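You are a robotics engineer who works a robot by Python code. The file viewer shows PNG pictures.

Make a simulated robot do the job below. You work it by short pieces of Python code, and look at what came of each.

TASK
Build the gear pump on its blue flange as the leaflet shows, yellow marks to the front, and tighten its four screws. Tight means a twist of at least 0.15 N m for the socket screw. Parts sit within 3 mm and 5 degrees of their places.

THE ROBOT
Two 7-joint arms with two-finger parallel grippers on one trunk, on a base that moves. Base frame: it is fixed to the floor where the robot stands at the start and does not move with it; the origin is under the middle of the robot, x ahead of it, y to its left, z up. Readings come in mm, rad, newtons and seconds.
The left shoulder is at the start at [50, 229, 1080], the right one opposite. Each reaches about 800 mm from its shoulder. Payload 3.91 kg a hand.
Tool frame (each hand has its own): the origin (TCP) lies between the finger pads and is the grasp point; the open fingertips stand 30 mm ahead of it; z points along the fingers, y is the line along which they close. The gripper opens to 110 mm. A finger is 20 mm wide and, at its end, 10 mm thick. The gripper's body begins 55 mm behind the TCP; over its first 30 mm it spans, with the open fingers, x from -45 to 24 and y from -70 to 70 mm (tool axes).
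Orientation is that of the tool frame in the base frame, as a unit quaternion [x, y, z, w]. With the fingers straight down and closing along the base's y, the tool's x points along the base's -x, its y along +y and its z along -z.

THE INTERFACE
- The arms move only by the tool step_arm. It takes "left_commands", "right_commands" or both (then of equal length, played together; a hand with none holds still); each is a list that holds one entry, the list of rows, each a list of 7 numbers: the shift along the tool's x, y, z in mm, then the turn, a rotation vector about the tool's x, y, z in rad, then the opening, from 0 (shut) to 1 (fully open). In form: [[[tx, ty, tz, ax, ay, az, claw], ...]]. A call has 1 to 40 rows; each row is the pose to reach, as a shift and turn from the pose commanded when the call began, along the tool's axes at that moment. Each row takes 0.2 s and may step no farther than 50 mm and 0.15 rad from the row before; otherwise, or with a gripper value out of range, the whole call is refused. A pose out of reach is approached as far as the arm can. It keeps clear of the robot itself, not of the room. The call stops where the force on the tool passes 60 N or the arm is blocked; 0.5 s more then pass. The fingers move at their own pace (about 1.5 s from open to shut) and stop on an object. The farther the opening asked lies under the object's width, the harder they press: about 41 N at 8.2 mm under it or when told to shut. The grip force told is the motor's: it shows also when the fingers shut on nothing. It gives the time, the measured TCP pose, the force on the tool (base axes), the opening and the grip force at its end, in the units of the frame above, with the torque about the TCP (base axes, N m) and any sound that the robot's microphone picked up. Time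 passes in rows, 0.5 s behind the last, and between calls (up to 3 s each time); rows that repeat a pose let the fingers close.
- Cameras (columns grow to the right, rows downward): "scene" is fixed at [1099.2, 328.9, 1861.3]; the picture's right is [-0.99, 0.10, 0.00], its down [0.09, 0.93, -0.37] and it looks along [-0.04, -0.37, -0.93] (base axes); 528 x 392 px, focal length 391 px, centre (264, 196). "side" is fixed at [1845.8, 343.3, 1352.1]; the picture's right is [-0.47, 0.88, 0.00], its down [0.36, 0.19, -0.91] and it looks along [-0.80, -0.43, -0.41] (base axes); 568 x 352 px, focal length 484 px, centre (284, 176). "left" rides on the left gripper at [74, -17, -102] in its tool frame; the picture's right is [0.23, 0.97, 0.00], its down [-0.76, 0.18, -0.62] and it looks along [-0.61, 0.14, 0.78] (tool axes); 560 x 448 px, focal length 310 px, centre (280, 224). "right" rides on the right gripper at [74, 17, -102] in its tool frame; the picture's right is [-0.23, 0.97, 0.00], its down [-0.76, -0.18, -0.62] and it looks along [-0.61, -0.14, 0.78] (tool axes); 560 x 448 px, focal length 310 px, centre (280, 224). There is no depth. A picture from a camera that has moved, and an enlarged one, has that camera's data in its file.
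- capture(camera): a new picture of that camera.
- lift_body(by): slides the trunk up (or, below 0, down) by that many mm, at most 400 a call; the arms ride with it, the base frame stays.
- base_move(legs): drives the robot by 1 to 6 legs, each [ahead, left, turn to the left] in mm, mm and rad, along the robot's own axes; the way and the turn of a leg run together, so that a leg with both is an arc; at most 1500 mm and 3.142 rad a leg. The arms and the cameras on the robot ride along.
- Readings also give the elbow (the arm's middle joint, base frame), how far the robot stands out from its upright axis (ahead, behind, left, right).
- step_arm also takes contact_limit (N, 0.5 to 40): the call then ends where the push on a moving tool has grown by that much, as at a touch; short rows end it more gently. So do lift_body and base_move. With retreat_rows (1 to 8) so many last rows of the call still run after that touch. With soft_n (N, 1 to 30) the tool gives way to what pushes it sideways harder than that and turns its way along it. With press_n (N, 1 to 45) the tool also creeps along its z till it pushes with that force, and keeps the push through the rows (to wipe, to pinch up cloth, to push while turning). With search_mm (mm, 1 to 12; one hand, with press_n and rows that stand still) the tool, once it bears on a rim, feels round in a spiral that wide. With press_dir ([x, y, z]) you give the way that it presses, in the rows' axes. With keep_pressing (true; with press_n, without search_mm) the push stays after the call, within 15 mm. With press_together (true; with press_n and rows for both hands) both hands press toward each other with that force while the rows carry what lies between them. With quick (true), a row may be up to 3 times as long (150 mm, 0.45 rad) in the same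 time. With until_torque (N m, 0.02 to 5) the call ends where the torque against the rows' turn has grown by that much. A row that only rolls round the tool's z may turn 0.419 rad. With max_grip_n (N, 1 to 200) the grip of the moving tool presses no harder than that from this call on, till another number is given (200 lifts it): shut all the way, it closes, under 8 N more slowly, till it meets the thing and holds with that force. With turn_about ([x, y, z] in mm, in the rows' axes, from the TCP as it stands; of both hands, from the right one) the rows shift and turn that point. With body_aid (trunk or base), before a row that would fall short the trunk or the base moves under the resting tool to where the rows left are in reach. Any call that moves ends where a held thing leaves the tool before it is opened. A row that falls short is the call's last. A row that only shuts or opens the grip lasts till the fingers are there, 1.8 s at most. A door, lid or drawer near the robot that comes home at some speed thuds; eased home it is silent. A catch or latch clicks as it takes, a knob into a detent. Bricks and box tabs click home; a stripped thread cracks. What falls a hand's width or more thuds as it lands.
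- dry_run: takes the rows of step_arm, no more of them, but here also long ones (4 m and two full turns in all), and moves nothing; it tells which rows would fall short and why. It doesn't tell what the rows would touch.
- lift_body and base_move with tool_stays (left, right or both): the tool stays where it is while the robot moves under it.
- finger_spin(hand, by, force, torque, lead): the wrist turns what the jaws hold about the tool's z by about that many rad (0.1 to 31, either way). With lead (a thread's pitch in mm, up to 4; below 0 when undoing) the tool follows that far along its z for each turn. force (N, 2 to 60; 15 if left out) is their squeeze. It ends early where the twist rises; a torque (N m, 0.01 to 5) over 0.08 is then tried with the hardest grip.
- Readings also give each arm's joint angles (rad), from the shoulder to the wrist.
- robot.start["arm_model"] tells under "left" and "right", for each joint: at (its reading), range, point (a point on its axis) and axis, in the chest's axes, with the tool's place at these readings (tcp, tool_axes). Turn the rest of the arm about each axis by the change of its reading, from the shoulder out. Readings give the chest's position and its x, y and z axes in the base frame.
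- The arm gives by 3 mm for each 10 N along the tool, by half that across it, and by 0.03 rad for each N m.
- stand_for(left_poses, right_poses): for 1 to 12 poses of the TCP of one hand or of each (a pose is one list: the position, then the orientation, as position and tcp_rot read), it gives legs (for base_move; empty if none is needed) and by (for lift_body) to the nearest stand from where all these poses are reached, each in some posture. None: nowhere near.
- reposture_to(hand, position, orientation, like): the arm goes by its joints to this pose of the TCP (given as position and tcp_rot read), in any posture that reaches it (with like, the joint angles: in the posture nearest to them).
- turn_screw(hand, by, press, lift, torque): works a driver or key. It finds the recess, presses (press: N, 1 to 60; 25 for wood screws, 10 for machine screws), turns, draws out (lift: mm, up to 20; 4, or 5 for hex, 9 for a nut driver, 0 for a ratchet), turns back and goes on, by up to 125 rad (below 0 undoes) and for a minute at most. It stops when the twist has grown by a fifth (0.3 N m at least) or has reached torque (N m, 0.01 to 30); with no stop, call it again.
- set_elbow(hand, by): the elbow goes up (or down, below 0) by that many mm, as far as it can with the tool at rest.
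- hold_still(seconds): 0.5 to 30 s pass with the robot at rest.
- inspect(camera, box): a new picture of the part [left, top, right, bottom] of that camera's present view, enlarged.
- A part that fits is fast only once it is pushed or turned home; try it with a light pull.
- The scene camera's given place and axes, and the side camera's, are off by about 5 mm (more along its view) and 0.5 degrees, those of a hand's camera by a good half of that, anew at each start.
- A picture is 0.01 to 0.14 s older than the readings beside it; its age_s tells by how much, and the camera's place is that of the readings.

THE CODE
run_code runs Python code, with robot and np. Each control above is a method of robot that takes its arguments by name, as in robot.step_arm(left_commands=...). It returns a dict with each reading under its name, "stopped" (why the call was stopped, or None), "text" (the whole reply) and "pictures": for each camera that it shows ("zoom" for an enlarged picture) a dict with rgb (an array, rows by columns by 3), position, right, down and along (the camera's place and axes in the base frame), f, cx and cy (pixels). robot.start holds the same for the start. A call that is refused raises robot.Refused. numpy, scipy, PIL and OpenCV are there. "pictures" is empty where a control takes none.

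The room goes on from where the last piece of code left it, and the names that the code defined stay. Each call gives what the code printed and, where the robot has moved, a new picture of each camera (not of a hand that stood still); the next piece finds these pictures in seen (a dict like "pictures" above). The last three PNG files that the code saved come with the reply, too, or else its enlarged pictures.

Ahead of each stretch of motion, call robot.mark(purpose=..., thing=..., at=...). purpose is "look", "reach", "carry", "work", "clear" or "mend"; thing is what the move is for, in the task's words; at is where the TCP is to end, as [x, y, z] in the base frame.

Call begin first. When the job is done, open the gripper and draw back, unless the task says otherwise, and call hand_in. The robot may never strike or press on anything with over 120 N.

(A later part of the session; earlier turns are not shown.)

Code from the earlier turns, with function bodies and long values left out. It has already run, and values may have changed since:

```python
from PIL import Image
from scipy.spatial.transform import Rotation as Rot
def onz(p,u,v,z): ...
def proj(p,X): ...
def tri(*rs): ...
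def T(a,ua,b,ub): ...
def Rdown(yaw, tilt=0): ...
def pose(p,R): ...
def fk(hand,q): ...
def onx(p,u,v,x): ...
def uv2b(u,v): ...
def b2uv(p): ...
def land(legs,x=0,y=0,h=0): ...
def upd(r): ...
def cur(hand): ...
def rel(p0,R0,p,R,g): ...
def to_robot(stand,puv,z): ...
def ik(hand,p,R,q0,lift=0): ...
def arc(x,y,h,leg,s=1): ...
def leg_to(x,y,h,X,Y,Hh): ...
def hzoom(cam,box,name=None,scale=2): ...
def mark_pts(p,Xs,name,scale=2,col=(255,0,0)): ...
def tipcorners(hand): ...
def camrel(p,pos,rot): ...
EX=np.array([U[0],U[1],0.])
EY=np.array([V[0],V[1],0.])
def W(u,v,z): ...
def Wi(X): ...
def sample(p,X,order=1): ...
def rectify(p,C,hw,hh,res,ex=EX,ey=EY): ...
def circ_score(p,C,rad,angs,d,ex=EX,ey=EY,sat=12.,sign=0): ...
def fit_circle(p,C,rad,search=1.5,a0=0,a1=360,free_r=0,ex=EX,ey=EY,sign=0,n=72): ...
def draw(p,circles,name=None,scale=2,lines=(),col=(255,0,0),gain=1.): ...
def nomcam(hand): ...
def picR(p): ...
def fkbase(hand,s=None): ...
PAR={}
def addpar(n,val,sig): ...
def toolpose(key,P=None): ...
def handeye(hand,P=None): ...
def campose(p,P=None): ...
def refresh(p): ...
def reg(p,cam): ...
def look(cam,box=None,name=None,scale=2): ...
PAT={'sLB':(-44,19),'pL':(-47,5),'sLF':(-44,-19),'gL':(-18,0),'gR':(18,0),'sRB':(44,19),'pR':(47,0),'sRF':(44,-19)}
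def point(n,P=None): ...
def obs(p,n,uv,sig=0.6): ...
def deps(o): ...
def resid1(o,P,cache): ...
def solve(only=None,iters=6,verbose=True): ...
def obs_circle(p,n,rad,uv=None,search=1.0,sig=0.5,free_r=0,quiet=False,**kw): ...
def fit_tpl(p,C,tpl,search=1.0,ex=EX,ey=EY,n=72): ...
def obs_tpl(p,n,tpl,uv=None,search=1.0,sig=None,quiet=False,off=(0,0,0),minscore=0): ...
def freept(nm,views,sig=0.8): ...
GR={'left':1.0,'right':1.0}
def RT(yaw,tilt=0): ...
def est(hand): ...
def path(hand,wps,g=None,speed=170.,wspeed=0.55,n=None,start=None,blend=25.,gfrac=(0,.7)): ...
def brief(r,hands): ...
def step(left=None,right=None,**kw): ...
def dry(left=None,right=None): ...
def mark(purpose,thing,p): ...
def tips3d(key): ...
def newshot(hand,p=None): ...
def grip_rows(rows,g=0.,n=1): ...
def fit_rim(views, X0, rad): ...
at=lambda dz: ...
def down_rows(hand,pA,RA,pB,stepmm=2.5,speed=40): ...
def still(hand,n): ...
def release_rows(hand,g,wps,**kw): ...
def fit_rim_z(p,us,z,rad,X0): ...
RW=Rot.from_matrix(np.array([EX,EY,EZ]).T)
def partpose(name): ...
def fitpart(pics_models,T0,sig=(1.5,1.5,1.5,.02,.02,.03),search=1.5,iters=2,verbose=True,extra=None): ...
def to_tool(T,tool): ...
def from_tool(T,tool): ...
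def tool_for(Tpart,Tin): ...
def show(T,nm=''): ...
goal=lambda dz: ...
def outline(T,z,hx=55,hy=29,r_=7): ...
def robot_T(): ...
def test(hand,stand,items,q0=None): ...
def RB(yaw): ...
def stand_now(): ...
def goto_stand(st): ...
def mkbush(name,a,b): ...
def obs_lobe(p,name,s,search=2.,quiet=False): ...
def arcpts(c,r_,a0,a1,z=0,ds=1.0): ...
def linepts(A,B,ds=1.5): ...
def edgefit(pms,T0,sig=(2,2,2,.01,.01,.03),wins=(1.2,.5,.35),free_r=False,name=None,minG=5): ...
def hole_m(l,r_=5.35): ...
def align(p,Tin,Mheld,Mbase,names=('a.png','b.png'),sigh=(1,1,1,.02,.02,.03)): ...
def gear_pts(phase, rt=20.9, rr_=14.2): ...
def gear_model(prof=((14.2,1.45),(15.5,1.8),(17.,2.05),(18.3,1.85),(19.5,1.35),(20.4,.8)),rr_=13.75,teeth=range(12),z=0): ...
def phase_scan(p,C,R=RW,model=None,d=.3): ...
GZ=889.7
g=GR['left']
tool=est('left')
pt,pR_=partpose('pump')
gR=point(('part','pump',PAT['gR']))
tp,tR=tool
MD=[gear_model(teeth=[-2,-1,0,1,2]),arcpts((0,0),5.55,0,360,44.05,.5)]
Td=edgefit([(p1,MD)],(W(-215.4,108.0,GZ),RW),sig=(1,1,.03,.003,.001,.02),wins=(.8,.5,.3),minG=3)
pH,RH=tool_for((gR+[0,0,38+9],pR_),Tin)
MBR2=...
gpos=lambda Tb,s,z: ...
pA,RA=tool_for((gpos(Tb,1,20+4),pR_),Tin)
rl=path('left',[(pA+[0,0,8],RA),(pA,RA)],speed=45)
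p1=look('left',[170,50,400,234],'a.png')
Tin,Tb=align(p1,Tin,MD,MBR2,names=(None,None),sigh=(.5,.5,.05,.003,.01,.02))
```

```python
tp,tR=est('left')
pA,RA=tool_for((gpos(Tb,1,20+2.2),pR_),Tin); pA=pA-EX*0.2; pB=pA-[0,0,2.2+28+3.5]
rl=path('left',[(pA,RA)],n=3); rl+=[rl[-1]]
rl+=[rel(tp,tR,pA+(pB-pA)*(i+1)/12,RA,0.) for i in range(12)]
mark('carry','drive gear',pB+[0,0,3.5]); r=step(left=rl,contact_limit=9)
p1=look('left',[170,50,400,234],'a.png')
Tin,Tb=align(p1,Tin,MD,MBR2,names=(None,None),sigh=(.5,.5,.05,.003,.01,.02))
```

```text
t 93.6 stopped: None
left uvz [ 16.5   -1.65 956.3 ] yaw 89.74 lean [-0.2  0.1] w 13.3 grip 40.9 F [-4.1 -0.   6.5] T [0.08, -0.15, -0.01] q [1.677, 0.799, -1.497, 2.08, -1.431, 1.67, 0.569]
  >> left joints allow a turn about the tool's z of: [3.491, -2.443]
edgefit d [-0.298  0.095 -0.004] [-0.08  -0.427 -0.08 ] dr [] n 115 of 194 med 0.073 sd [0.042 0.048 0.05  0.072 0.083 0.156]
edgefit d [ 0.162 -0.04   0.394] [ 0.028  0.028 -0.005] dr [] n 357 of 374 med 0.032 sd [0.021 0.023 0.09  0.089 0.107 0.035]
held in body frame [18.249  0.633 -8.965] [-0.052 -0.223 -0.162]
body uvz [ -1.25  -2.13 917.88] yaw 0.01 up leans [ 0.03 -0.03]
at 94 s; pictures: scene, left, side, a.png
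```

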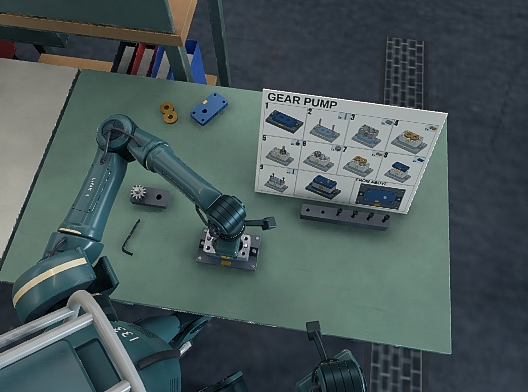

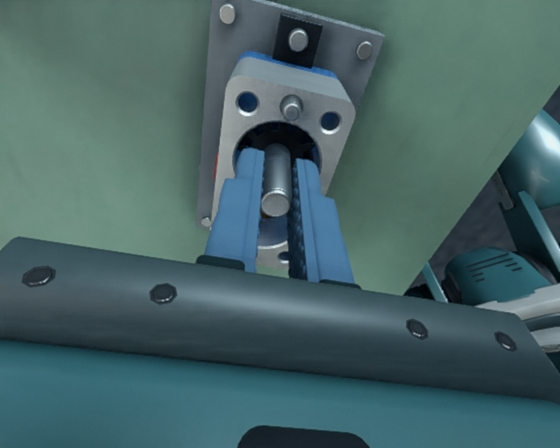

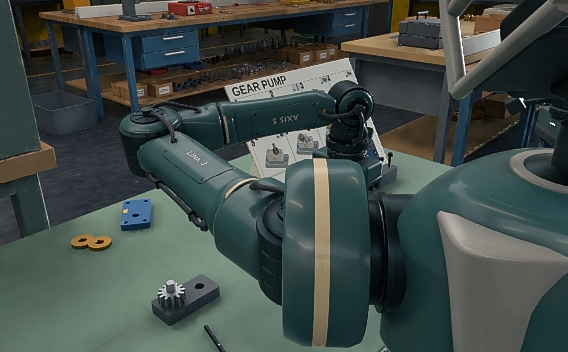

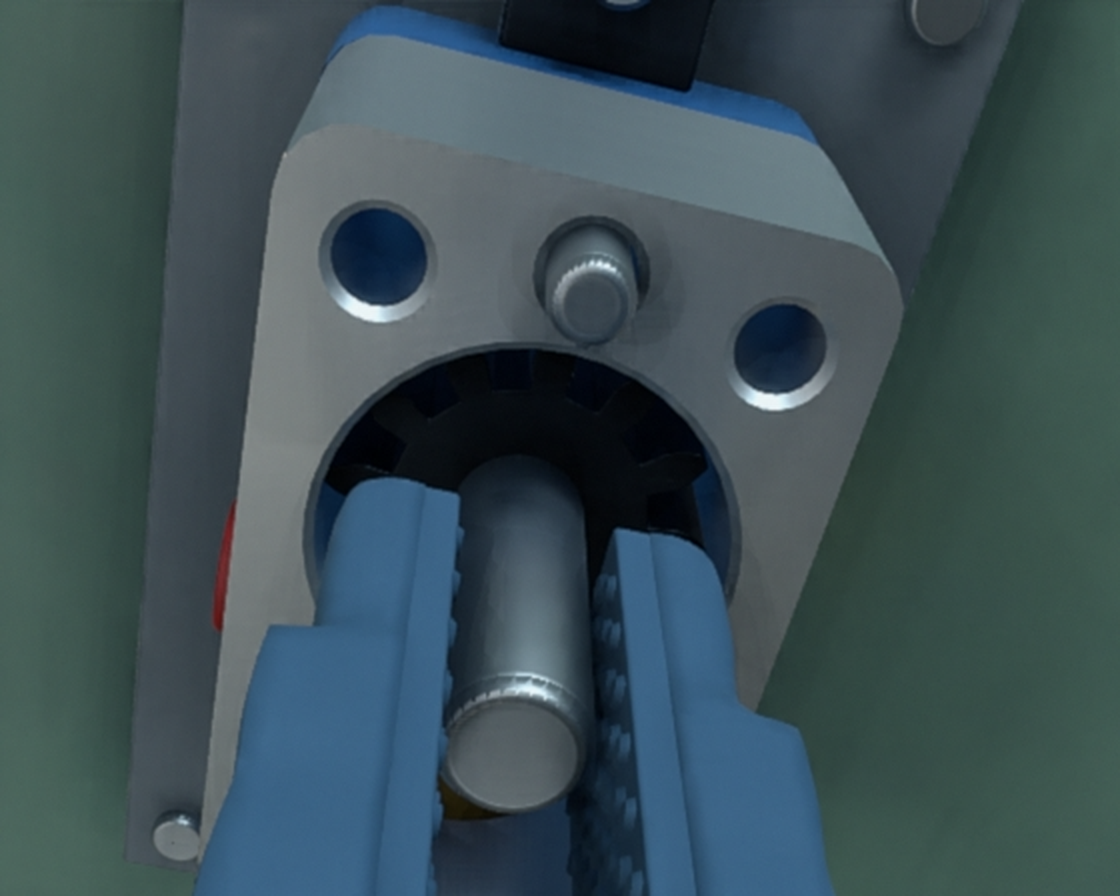

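```python
tp,tR=est('left'); u,v,z=PAR['idl']; tgt=W(u,v,925.5)
rl=release_rows('left',31/110,[(tp+[0,0,50],RT(90)),(tgt+[0,0,45],RT(105)),(tgt,RT(105))],speed=140,blend=16)
if dry(left=rl):
    mark('reach','idler gear',tgt); r=step(left=rl)
    p1=look('left',[190,90,380,242]); ps=look('scene',[195,212,265,272],'b.png')
    MI=[gear_model(),arcpts((0,0),5.55,0,360,15.95,.5)]
    Ti=edgefit([(p1,MI)],(W(u,v,GZ),RW),sig=(2,2,2,.002,.002,.01),wins=(1.6,.8,.4,.3),name='a.png'); show(Ti); print(to_tool(Ti,est('left'))[0])
    print(phase_scan(ps,gpos(partpose('pump'),1,-8.5)))
```

```text
dry: every row is in reach
t 98.7 stopped: None
left uvz [-267.91  106.55  921.22] yaw 104.80 lean [0.18 0.  ] w 31.3 grip 0.0 F [-1.2 -0.6  1. ] T [0.02, 0.01, 0.0] q [1.667, 1.955, -1.557, 2.353, -1.522, 1.667, -0.058]
  >> left joints allow a turn about the tool's z of: [2.967, -2.967]
edgefit d [ 0.184 -0.104 -0.671] [-0.434 -0.318  0.146] dr [] n 244 of 369 med 0.064 sd [0.082 0.02  0.14  0.104 0.104 0.051]
 uvz [-267.56  108.23  889.03] yaw 0.15 up leans [-0.32  0.43]
[ 0.705 -1.556 32.196]
(np.float64(-1.75), np.float32(1.23), np.float32(0.81))
at 99 s; pictures: scene, left, side, b.png, a.png
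```

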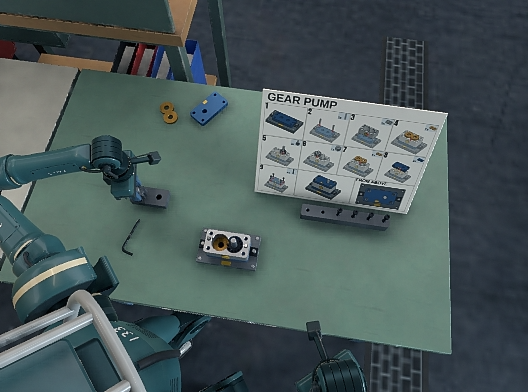

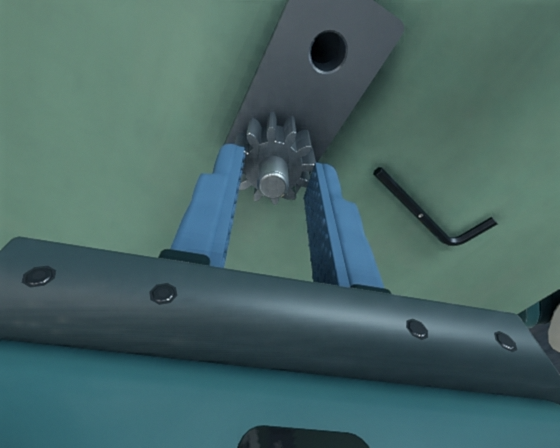

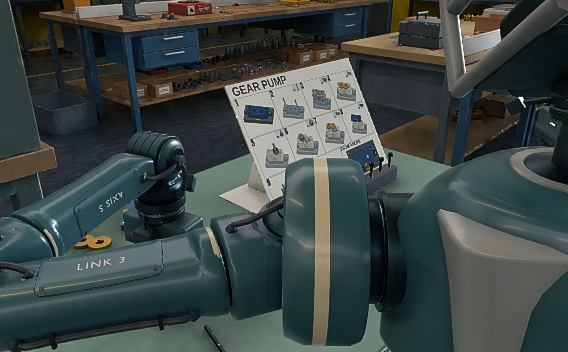

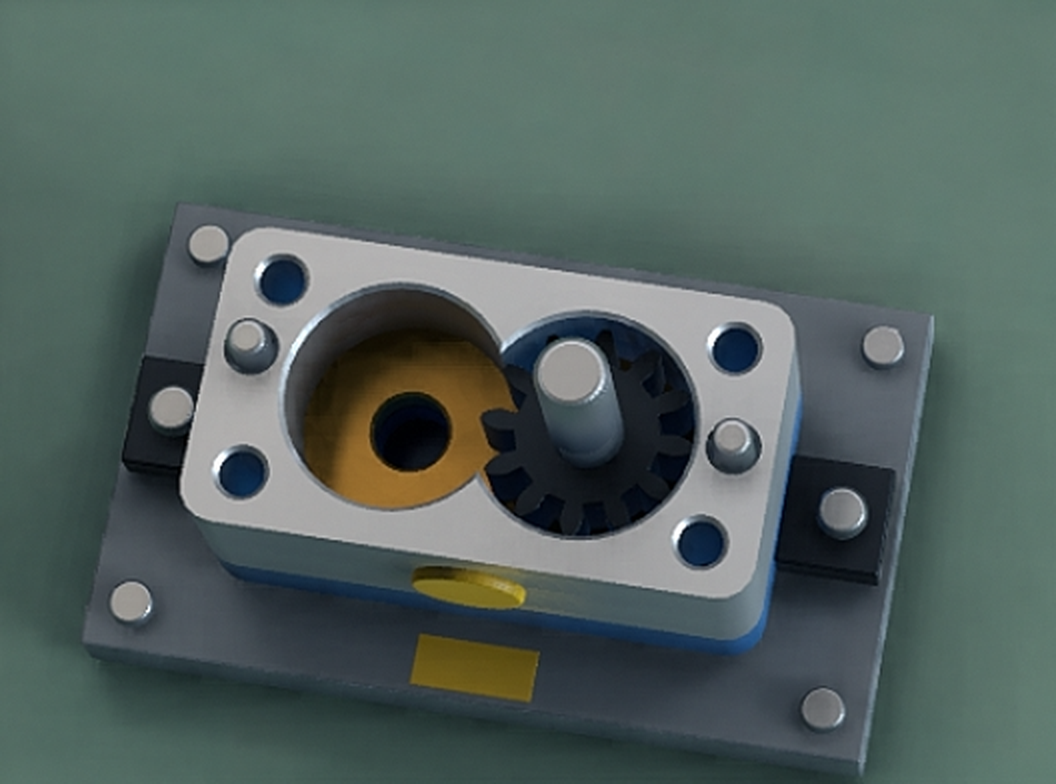

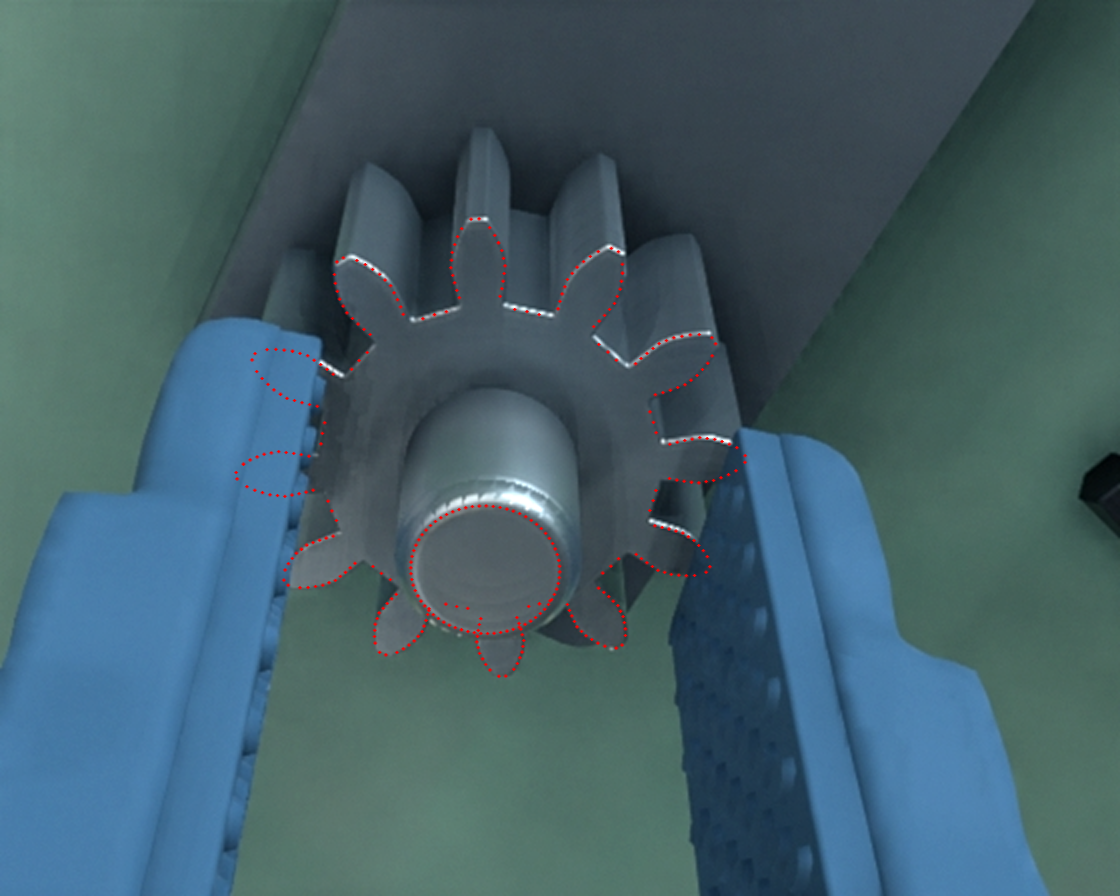

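```python
g=GR['left']; mark('reach','idler gear',est('left')[0]); r=step(left=[[.6,-1.4,-.7,0,0,0,g],[.6,-1.4,-.7,0,0,0,g],[.6,-1.4,-.7,0,0,0,0.]])
p1=look('left',[190,90,380,242]); tool=est('left')
MI=[gear_model(teeth=[-1,0,1,2,6,7]),arcpts((0,0),5.55,0,360,15.95,.5)]
Ti=edgefit([(p1,MI)],(W(u,v,GZ),RW),sig=(2,2,.3,.003,.005,.03),wins=(1.4,.7,.4,.3),name='a.png'); show(Ti); Tin=to_tool(Ti,tool); print(Tin[0],np.degrees((Tin[1]*Rot.from_euler('x',np.pi)).as_rotvec()))
Tdp=edgefit([(ps,[gear_model()])],(gpos(partpose('pump'),1,-8.7),RW),sig=(1,1,.1,.002,.002,.05),wins=(1.,.7,.5),name='b.png',minG=4); show(Tdp)
Image.fromarray(np.clip(rectify(ps,gpos(partpose('pump'),1,-8.7),26,24,.07)*2.2,0,255).astype(np.uint8)).save('c.png')
```

```text
t 99.8 stopped: None
left uvz [-267.82  107.89  923.26] yaw 104.87 lean [ 0.21 -0.1 ] w 13.1 grip 41.5 F [ 0.8  0.8 -0.1] T [0.03, -0.02, -0.02] q [1.669, 1.953, -1.55, 2.349, -1.515, 1.674, -0.059]
  >> left_mean force: [-0.11, -0.17, -0.25]
  >> right_mean force: [-0.15, 0.17, 0.05]
  >> left joints allow a turn about the tool's z of: [2.967, -2.967]
edgefit d [-0.986  0.199  0.378] [-0.762 -0.432  0.143] dr [] n 146 of 219 med 0.069 sd [0.105 0.03  0.186 0.118 0.168 0.065]
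 uvz [-266.36  108.23  890.08] yaw 0.15 up leans [-0.43  0.76]
[ 1.523 -0.205 33.187] [-0.682  0.118 14.784]
edgefit d [-0.273 -0.784  0.004] [-0.661  0.015  0.025] dr [] n 228 of 300 med 0.076 sd [0.018 0.03  0.1   0.323 0.111 0.05 ]
 uvz [ 16.99  -1.29 908.79] yaw 0.02 up leans [0.01 0.66]
at 100 s; pictures: scene, left, side, a.png, b.png, c.png
```

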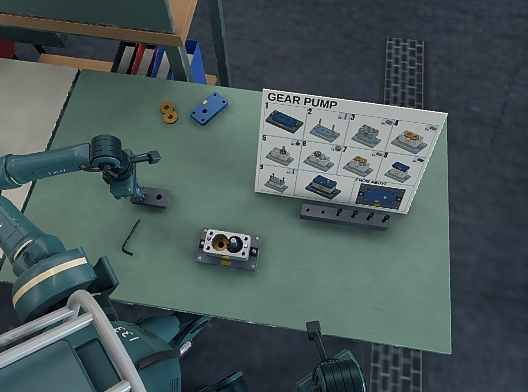

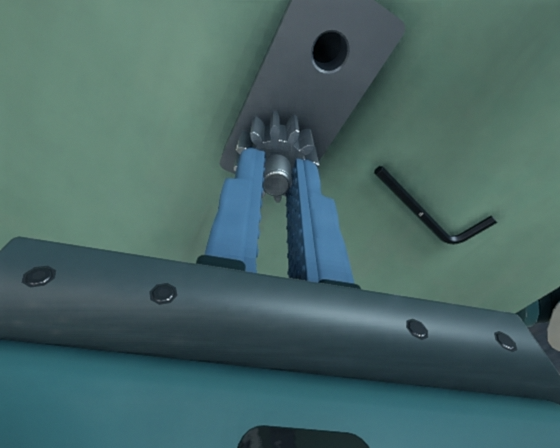

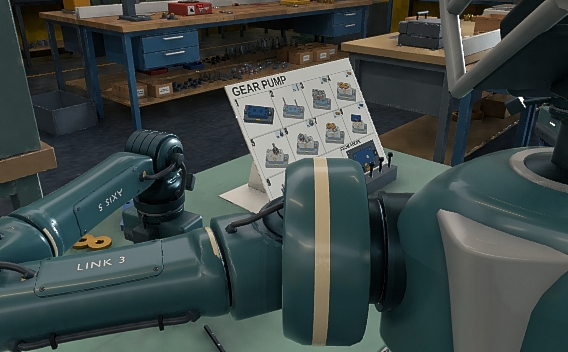

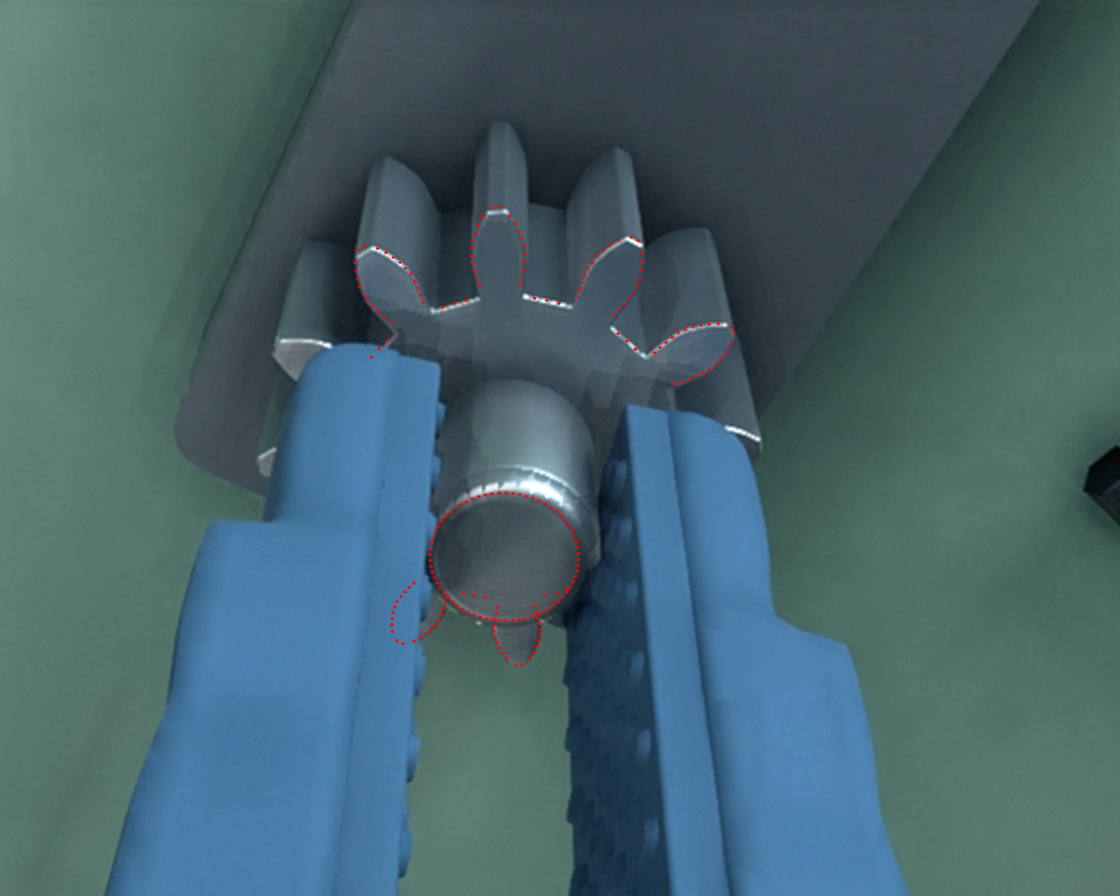

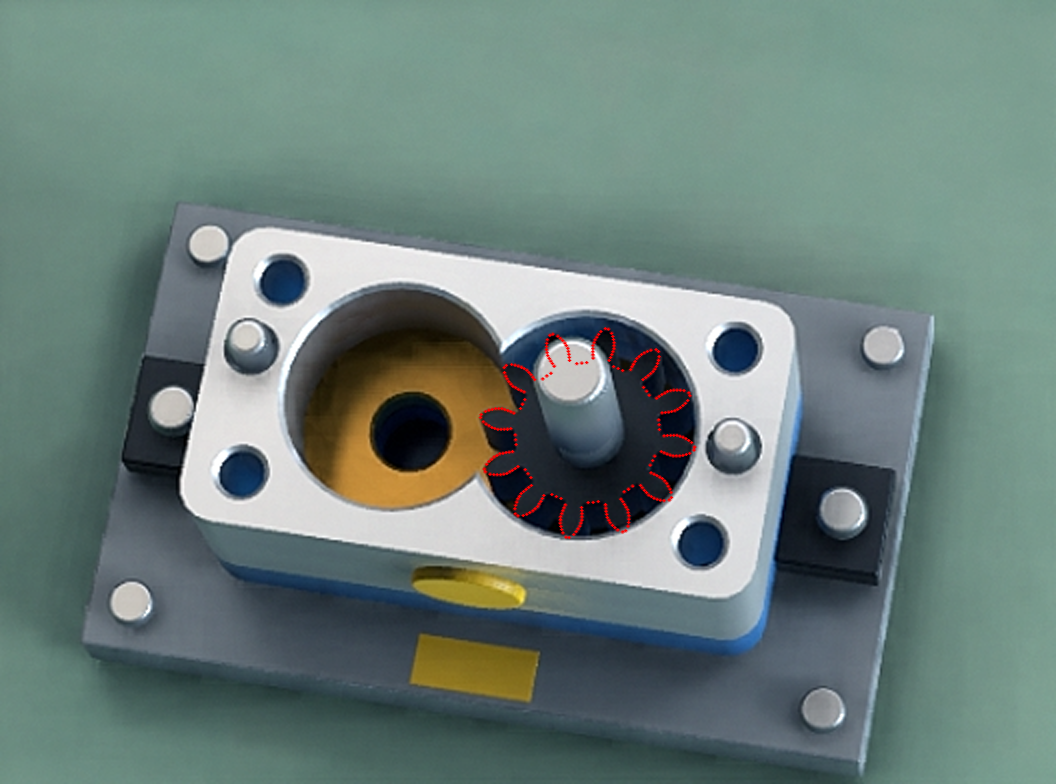

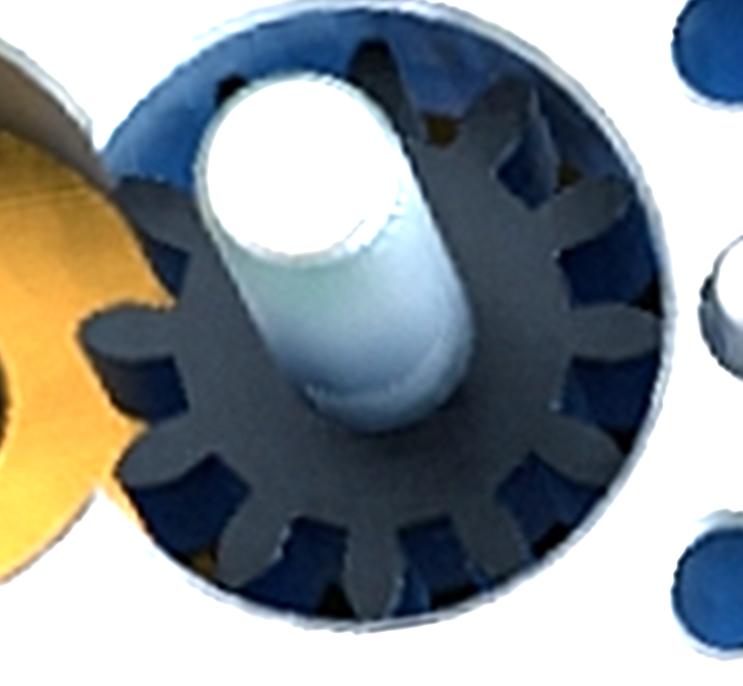

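```python
Ti=edgefit([(p1,MI)],(W(u,v,GZ),RW),sig=(2,2,.15,.0005,.0005,.03),wins=(1.4,.7,.4,.3)); show(Ti); Tin=to_tool(Ti,tool); print(Tin[0],np.degrees((Tin[1]*Rot.from_euler('x',np.pi)).as_rotvec()))
Ri=RW*Rot.from_euler('z',-13.6,degrees=True); gL=W(-19.25,-1.8,917.5)
pH,RH=tool_for((gL+[0,0,38+6],Ri),Tin); print(Wi(pH))
tp,tR=tool
rl=path('left',[(tp+[0,0,50],tR),(tp+(pH-tp)*[.45,.45,0]+[0,0,pH[2]-tp[2]+12],RH),(pH+[0,0,13]-EX*4,RH),(pH,RH)],speed=125,blend=20)
if dry(left=rl):
    mark('carry','idler gear',pH); r=step(left=rl)
    p1=look('left',[160,10,410,210],'a.png')
```

```text
edgefit d [-0.887  0.226  0.258] [-0.755 -0.007  0.136] dr [] n 152 of 219 med 0.069 sd [0.103 0.03  0.193 0.114 0.03  0.066]
 uvz [-266.45  108.18  889.96] yaw 0.14 up leans [-0.01  0.75]
[ 1.423 -0.179 33.307] [-0.62  -0.304 14.791]
[-20.883  -2.347 994.793]
dry: every row is in reach
t 103.4 stopped: None
left uvz [-20.05   1.32 992.9 ] yaw 91.25 lean [0.14 0.51] w 13.1 grip 40.8 F [-0.2  0.1 -2.7] T [-0.01, 0.0, -0.02] q [1.728, 0.904, -1.412, 2.173, -1.337, 1.749, 0.602]
  >> left joints allow a turn about the tool's z of: [3.665, -2.443]
at 103 s; pictures: scene, left, side, a.png
```

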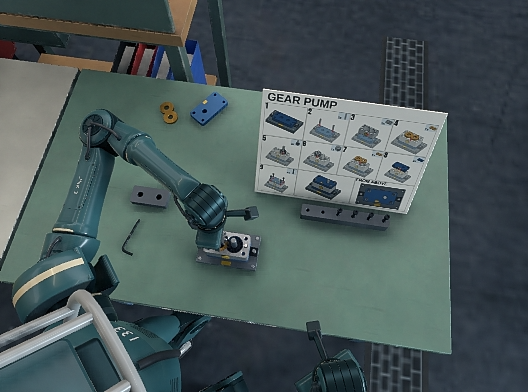

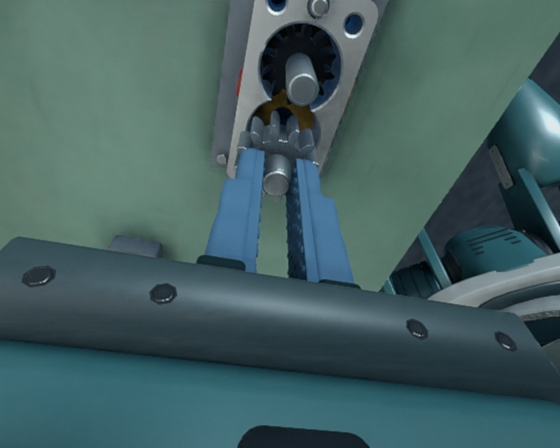

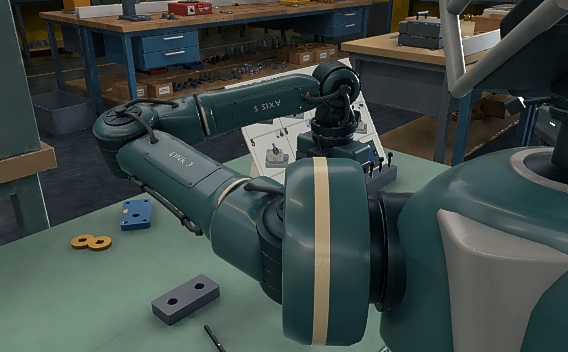

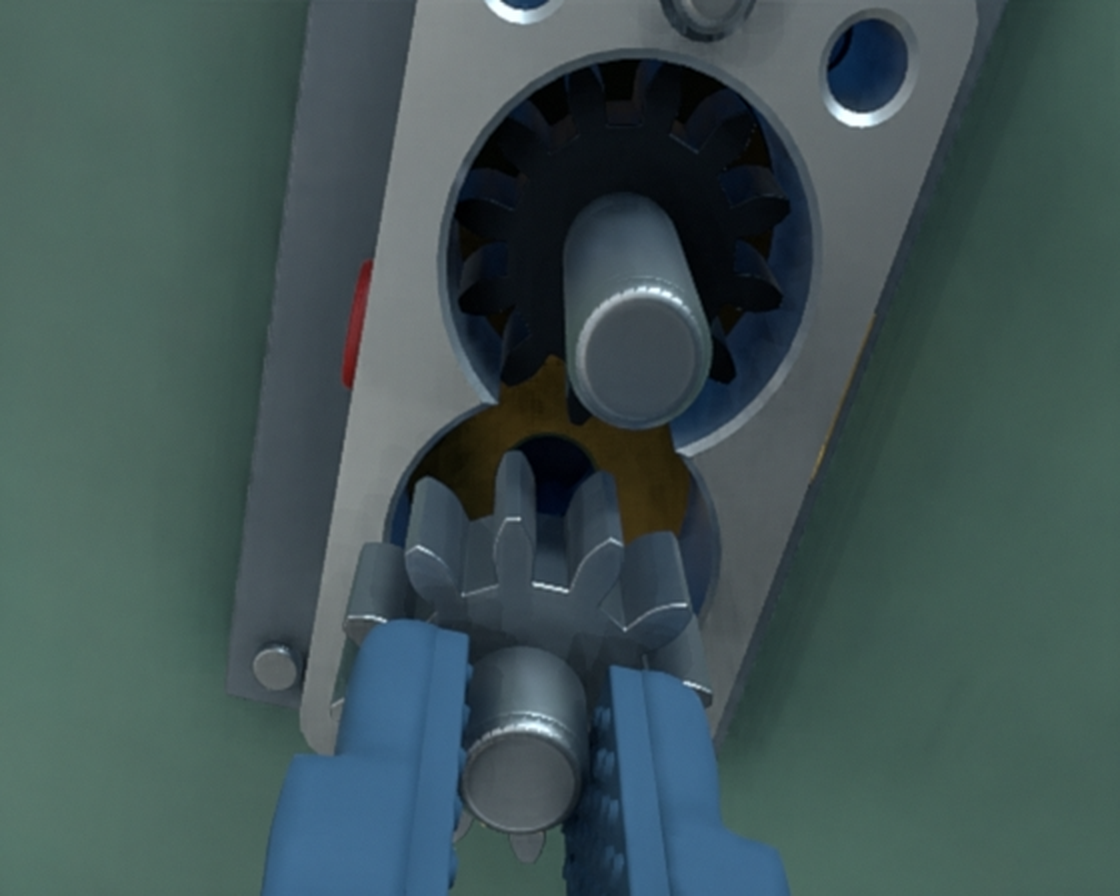

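```python
MBG=hole_m(PAT['sRF'])+[arcpts(PAT['gR'],22.35,-135,135),arcpts(PAT['gR'],21.35,-135,135,-1),arcpts(PAT['gL'],22.35,40,65),arcpts(PAT['gL'],22.35,-75,-42),linepts((12,-29,0),(47,-29,0)),linepts((42,29,0),(12,29,0)),linepts((-12,29,0),(-40,29,0))]
def setin(Tin,rx=0.,ry=None):
    rv=(Tin[1]*Rot.from_euler('x',np.pi)).as_euler('ZYX'); 
    return Tin[0],Rot.from_euler('ZYX',[rv[0],rv[1] if ry is None else ry,rx])*Rot.from_euler('x',-np.pi)
Tin=setin(Tin,0,np.radians(-.2))
MI=[gear_model(teeth=[-1,0,1,2,6])]
def align2(p,Tin,Mheld,Mbase,sigh,names=(None,None),w0=1.6):
    tool=est(p['cam'])
    Th=edgefit([(p,Mheld)],from_tool(Tin,tool),sig=sigh,wins=(.8,.5,.3),name=names[0])
    Tb=edgefit([(p,Mbase)],partpose('pump'),sig=(2,2,2,.002,.002,.004),wins=(w0,.45,.3),name=names[1])
    d=to_tool(Th,Tb); print('held in body frame',d[0],np.degrees(d[1].as_rotvec())); show(Tb,'body'); Ti=to_tool(Th,tool); print('in hand',Ti[0],np.degrees((Ti[1]*Rot.from_euler('x',np.pi)).as_rotvec()))
    return Ti,Tb
Tin,Tb=align2(p1,Tin,MI,MBG,(.5,.5,.05,.0005,.001,.02),names=(None,'b.png'))
goalI=lambda Tb,z:(Tb[0]+Tb[1].apply([-18.1,0.3,0])+[0,0,z],Ri)
pA,RA=tool_for(goalI(Tb,20+4.5),Tin); pA=pA+EY*0.6
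rl=path('left',[(pA+[0,0,11],RA),(pA,RA)],speed=35)
mark('carry','idler gear',pA); r=step(left=rl)
p1=look('left',[160,10,410,210],'a.png')
Tin,Tb=align2(p1,Tin,MI,MBG,(.5,.5,.05,.0005,.001,.02))
```

```text
edgefit d [-0.028 -0.076  0.002] [-0.003 -0.004 -0.322] dr [] n 80 of 125 med 0.071 sd [0.039 0.032 0.049 0.029 0.057 0.096]
edgefit d [ 0.383 -0.494  0.124] [0.186 0.014 0.022] dr [] n 392 of 408 med 0.053 sd [0.011 0.011 0.079 0.19  0.093 0.024]
held in body frame [-17.17    3.876  41.955] [  0.37    0.074 -13.885]
body uvz [ -1.58  -1.74 917.61] yaw 0.04 up leans [ 0.01 -0.19]
in hand [ 1.433 -0.259 33.306] [ 0.022 -0.196 15.114]
t 104.6 stopped: None
left uvz [-20.86  -0.99 975.36] yaw 91.27 lean [0.24 0.11] w 13.1 grip 41.1 F [ 0.7  1.4 -1.3] T [0.01, -0.01, 0.01] q [1.691, 0.916, -1.428, 2.197, -1.374, 1.716, 0.607]
  >> left joints allow a turn about the tool's z of: [3.665, -2.443]
edgefit d [0.011 0.201 0.001] [-0.002 -0.005  0.61 ] dr [] n 80 of 125 med 0.076 sd [0.038 0.029 0.05  0.029 0.057 0.083]
edgefit d [-0.543 -0.13  -0.295] [ 0.118 -0.011  0.074] dr [] n 390 of 408 med 0.041 sd [0.01  0.01  0.066 0.155 0.089 0.022]
held in body frame [-18.779   1.03   24.819] [  0.041  -0.07  -13.258]
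body uvz [ -0.59  -1.86 917.19] yaw 0.09 up leans [-0.01 -0.12]
in hand [ 1.467 -0.061 33.304] [ 0.021 -0.191 14.505]
at 105 s; pictures: scene, left, side, b.png, a.png
```

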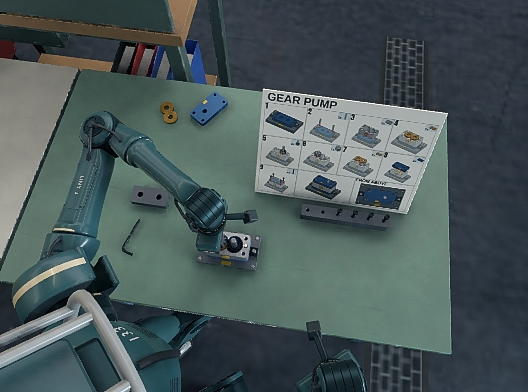

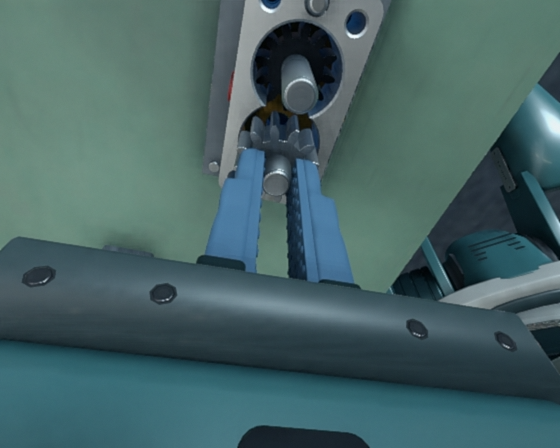

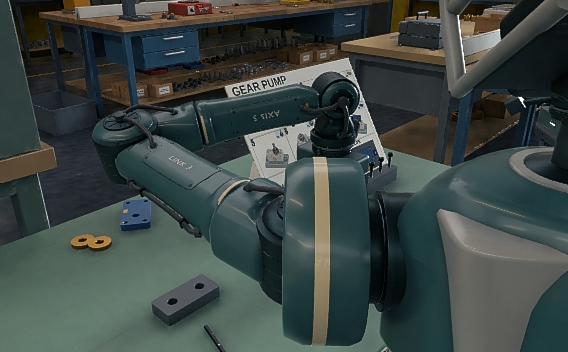

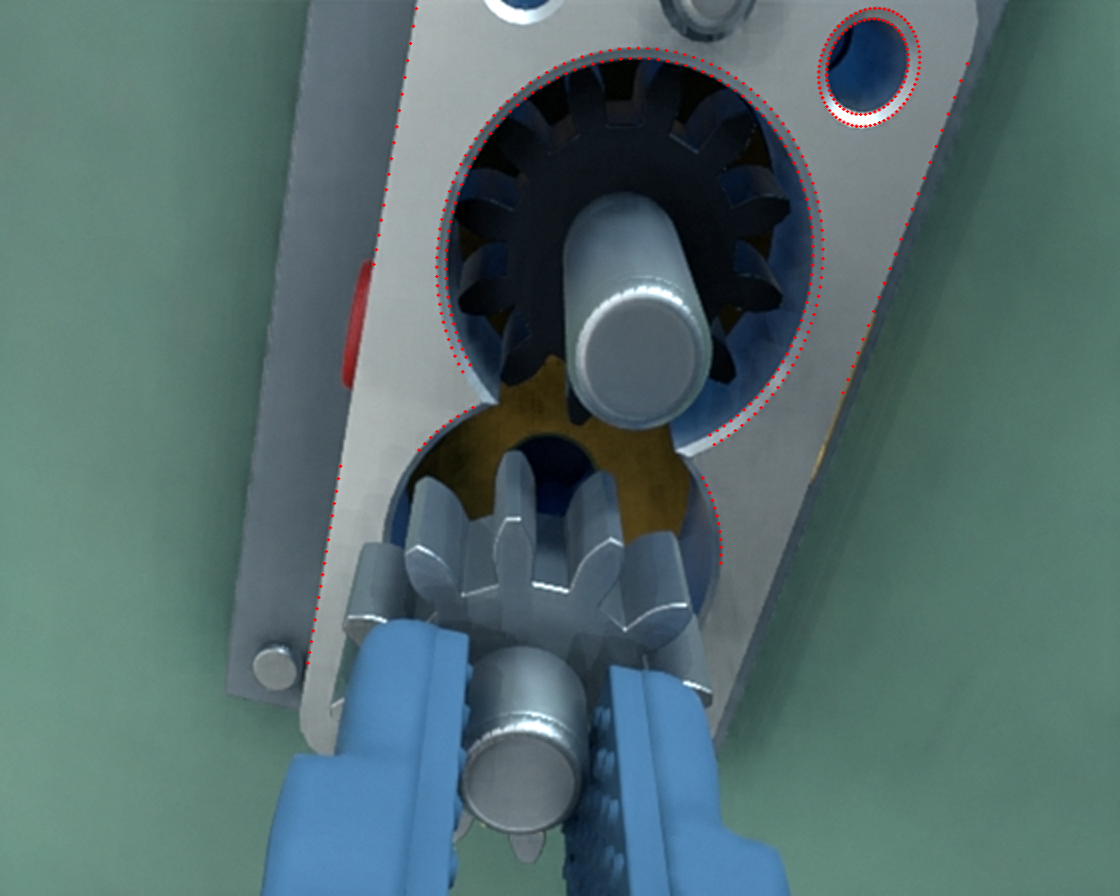

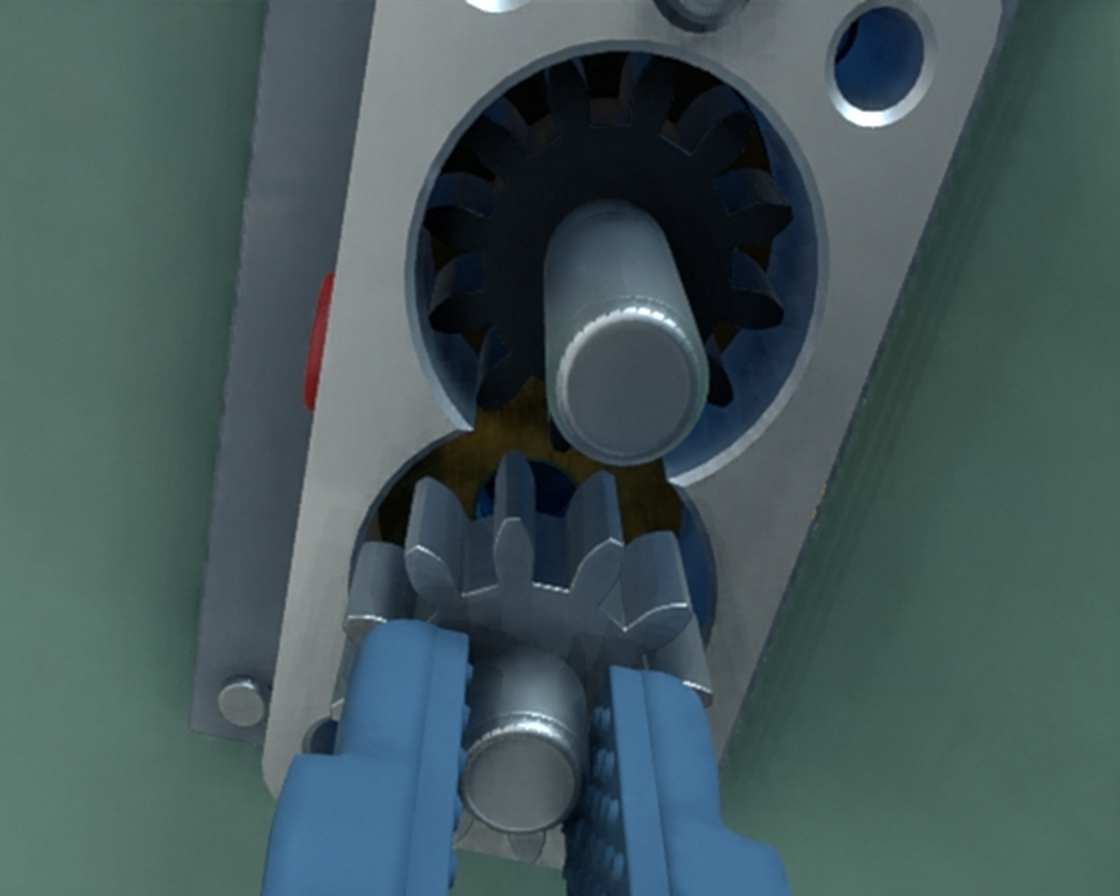

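```python
Tin=(np.array([1.4,-.12,33.3]),Rot.from_euler('ZYX',[np.radians(0),0,0])*Tin[1])
tp,tR=est('left')
pA,RA=tool_for(goalI(Tb,20+2.),Tin); pB=pA-[0,0,22+1.8]
rl=path('left',[(pA,RA)],n=2)
rl+=[rel(tp,tR,pA+(pB-pA)*(i+1)/11,RA,0.) for i in range(11)]
mark('carry','idler gear',pB); r=step(left=rl,contact_limit=7)
p1=look('left',[160,10,410,210],'a.png')
Tin,Tb=align2(p1,Tin,MI,MBG,(.5,.5,.3,.0005,.005,.02))
```

```text
t 106.3 stopped: stopped in row 6 (left hand): the force on the tool changed by as much as was asked; the commanded pose now lies on the row's line, as far along as the tool got
left uvz [-19.31  -4.7  971.06] yaw 91.25 lean [0.21 0.13] w 13.1 grip 40.5 F [-1.   0.5 -2.4] T [0.02, -0.01, 0.02] q [1.681, 0.906, -1.433, 2.201, -1.386, 1.709, 0.618]
  >> left joints allow a turn about the tool's z of: [3.665, -2.443]
  >> stopped in row 6 (left hand): the force on the tool changed by as much as was asked; the commanded pose now lies on the row's line, as far along as the tool got
edgefit d [-0.079 -0.105 -0.008] [-0.004 -0.079 -0.619] dr [] n 80 of 125 med 0.075 sd [0.107 0.039 0.22  0.029 0.278 0.123]
edgefit d [ 0.085  0.341 -0.193] [ 0.112 -0.001  0.012] dr [] n 392 of 408 med 0.04 sd [0.01  0.011 0.059 0.142 0.086 0.022]
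held in body frame [-16.721  -1.822  20.432] [  0.007  -0.106 -13.913]
body uvz [ -1.08  -2.48 917.29] yaw 0.03 up leans [-0.   -0.11]
in hand [ 1.453 -0.241 33.309] [ 0.005 -0.113 15.123]
at 106 s; pictures: scene, left, side, a.png
```

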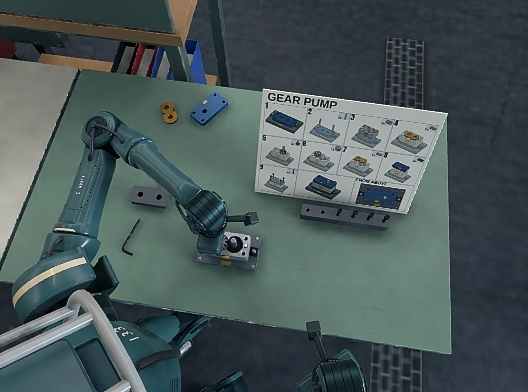

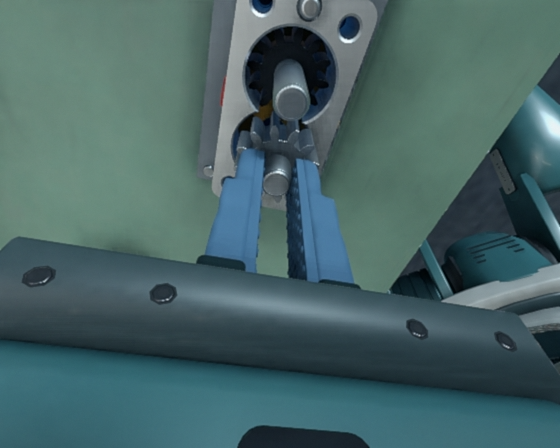

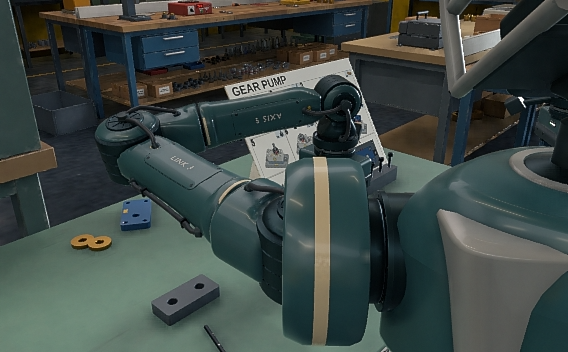

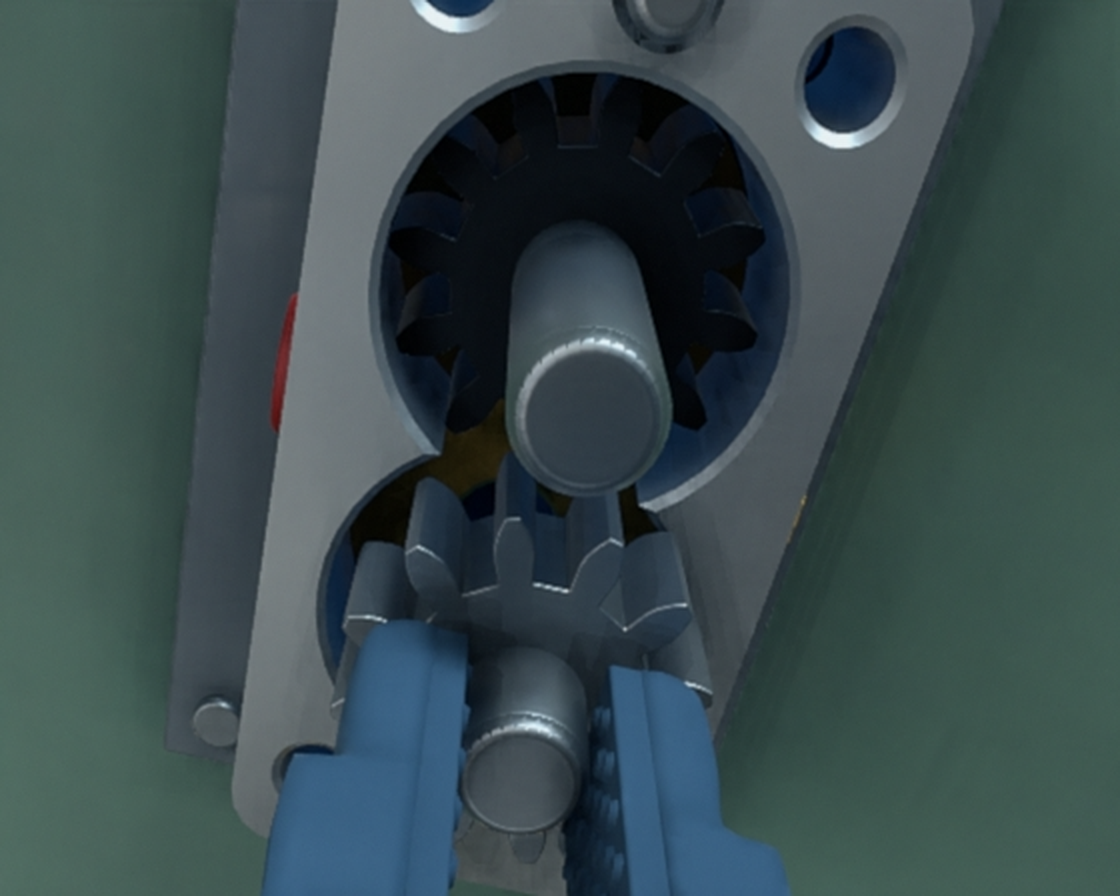

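```python
tp,tR=est('left')
pA,RA=tool_for(goalI(Tb,20+.9),Tin); print(Wi(pA)-Wi(tp))
rl=path('left',[(pA,RA)],n=3); rl+=[rl[-1]]
mark('mend','idler gear',pA); r=step(left=rl)
p1=look('left',[160,10,410,210])
Tin,Tb=align2(p1,Tin,MI,MBG,(.5,.5,.05,.0005,.001,.02))
```

```text
[-1.317  2.215  0.476]
t 107.1 stopped: None
left uvz [-20.39  -1.61 971.35] yaw 91.20 lean [-0.18 -0.1 ] w 13.1 grip 40.8 F [ 0.3  0.5 -2.4] T [-0.02, -0.02, -0.02] q [1.681, 0.909, -1.433, 2.194, -1.381, 1.714, 0.609]
  >> left joints allow a turn about the tool's z of: [3.491, -2.443]
edgefit d [ 0.016  0.029 -0.004] [-0.003  0.005  0.153] dr [] n 87 of 125 med 0.072 sd [0.038 0.03  0.05  0.029 0.057 0.089]
edgefit d [-0.159 -0.148 -0.026] [ 0.066 -0.031 -0.053] dr [] n 401 of 408 med 0.04 sd [0.01  0.01  0.059 0.111 0.09  0.022]
held in body frame [-18.055   0.55   20.495] [ -0.219   0.288 -13.712]
body uvz [ -0.96  -1.94 917.46] yaw -0.04 up leans [-0.03 -0.07]
in hand [ 1.443 -0.209 33.312] [ 0.003 -0.118 14.971]
at 107 s; pictures: scene, side, 248_zoom.png
```

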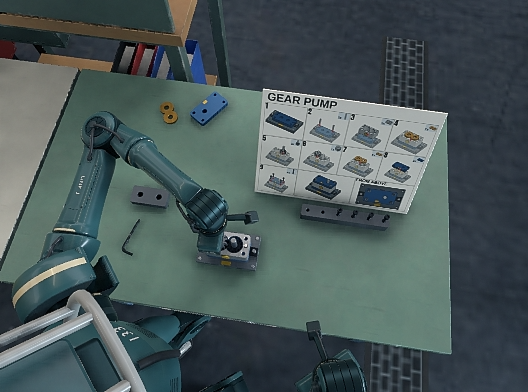

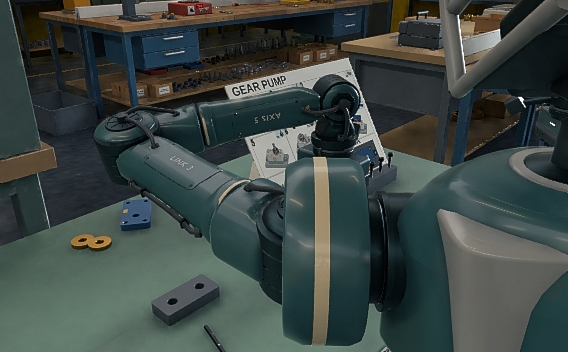

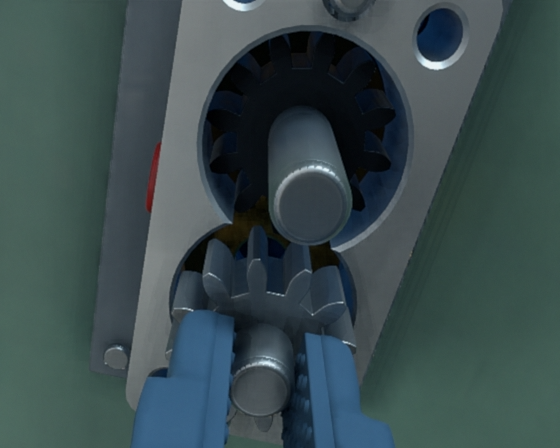

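```python
tp,tR=est('left'); pB=tp-[0,0,20.5+1.8]
rl=[rel(tp,tR,tp+(pB-tp)*(i+1)/11,tR,0.) for i in range(11)]
mark('carry','idler gear',pB); r=step(left=rl,contact_limit=7)
p1=look('left',[160,10,410,210],'a.png')
Tin,Tb=align2(p1,Tin,MI,MBG,(.5,.5,.3,.0005,.005,.02))
```

```text
t 109.6 stopped: None
left uvz [-19.85  -1.33 948.88] yaw 91.12 lean [-0.18 -0.04] w 13.1 grip 40.6 F [-0.7 -0.6 -1.4] T [-0.02, 0.0, 0.02] q [1.634, 0.916, -1.461, 2.211, -1.442, 1.677, 0.607]
  >> left joints allow a turn about the tool's z of: [3.491, -2.443]
edgefit d [-0.122  0.112  0.139] [-0.001 -0.09   0.28 ] dr [] n 64 of 125 med 0.073 sd [0.139 0.034 0.261 0.029 0.265 0.106]
edgefit d [-0.533 -0.229  0.061] [ 0.043  0.015 -0.034] dr [] n 402 of 408 med 0.033 sd [0.009 0.01  0.048 0.091 0.078 0.021]
held in body frame [-17.857   0.455  -1.649] [ -0.142   0.181 -13.476]
body uvz [ -0.62  -1.77 917.55] yaw -0.02 up leans [ 0.02 -0.04]
in hand [ 1.588 -0.128 33.174] [-0.01  -0.029 14.691]
at 110 s; pictures: scene, left, side, a.png
```

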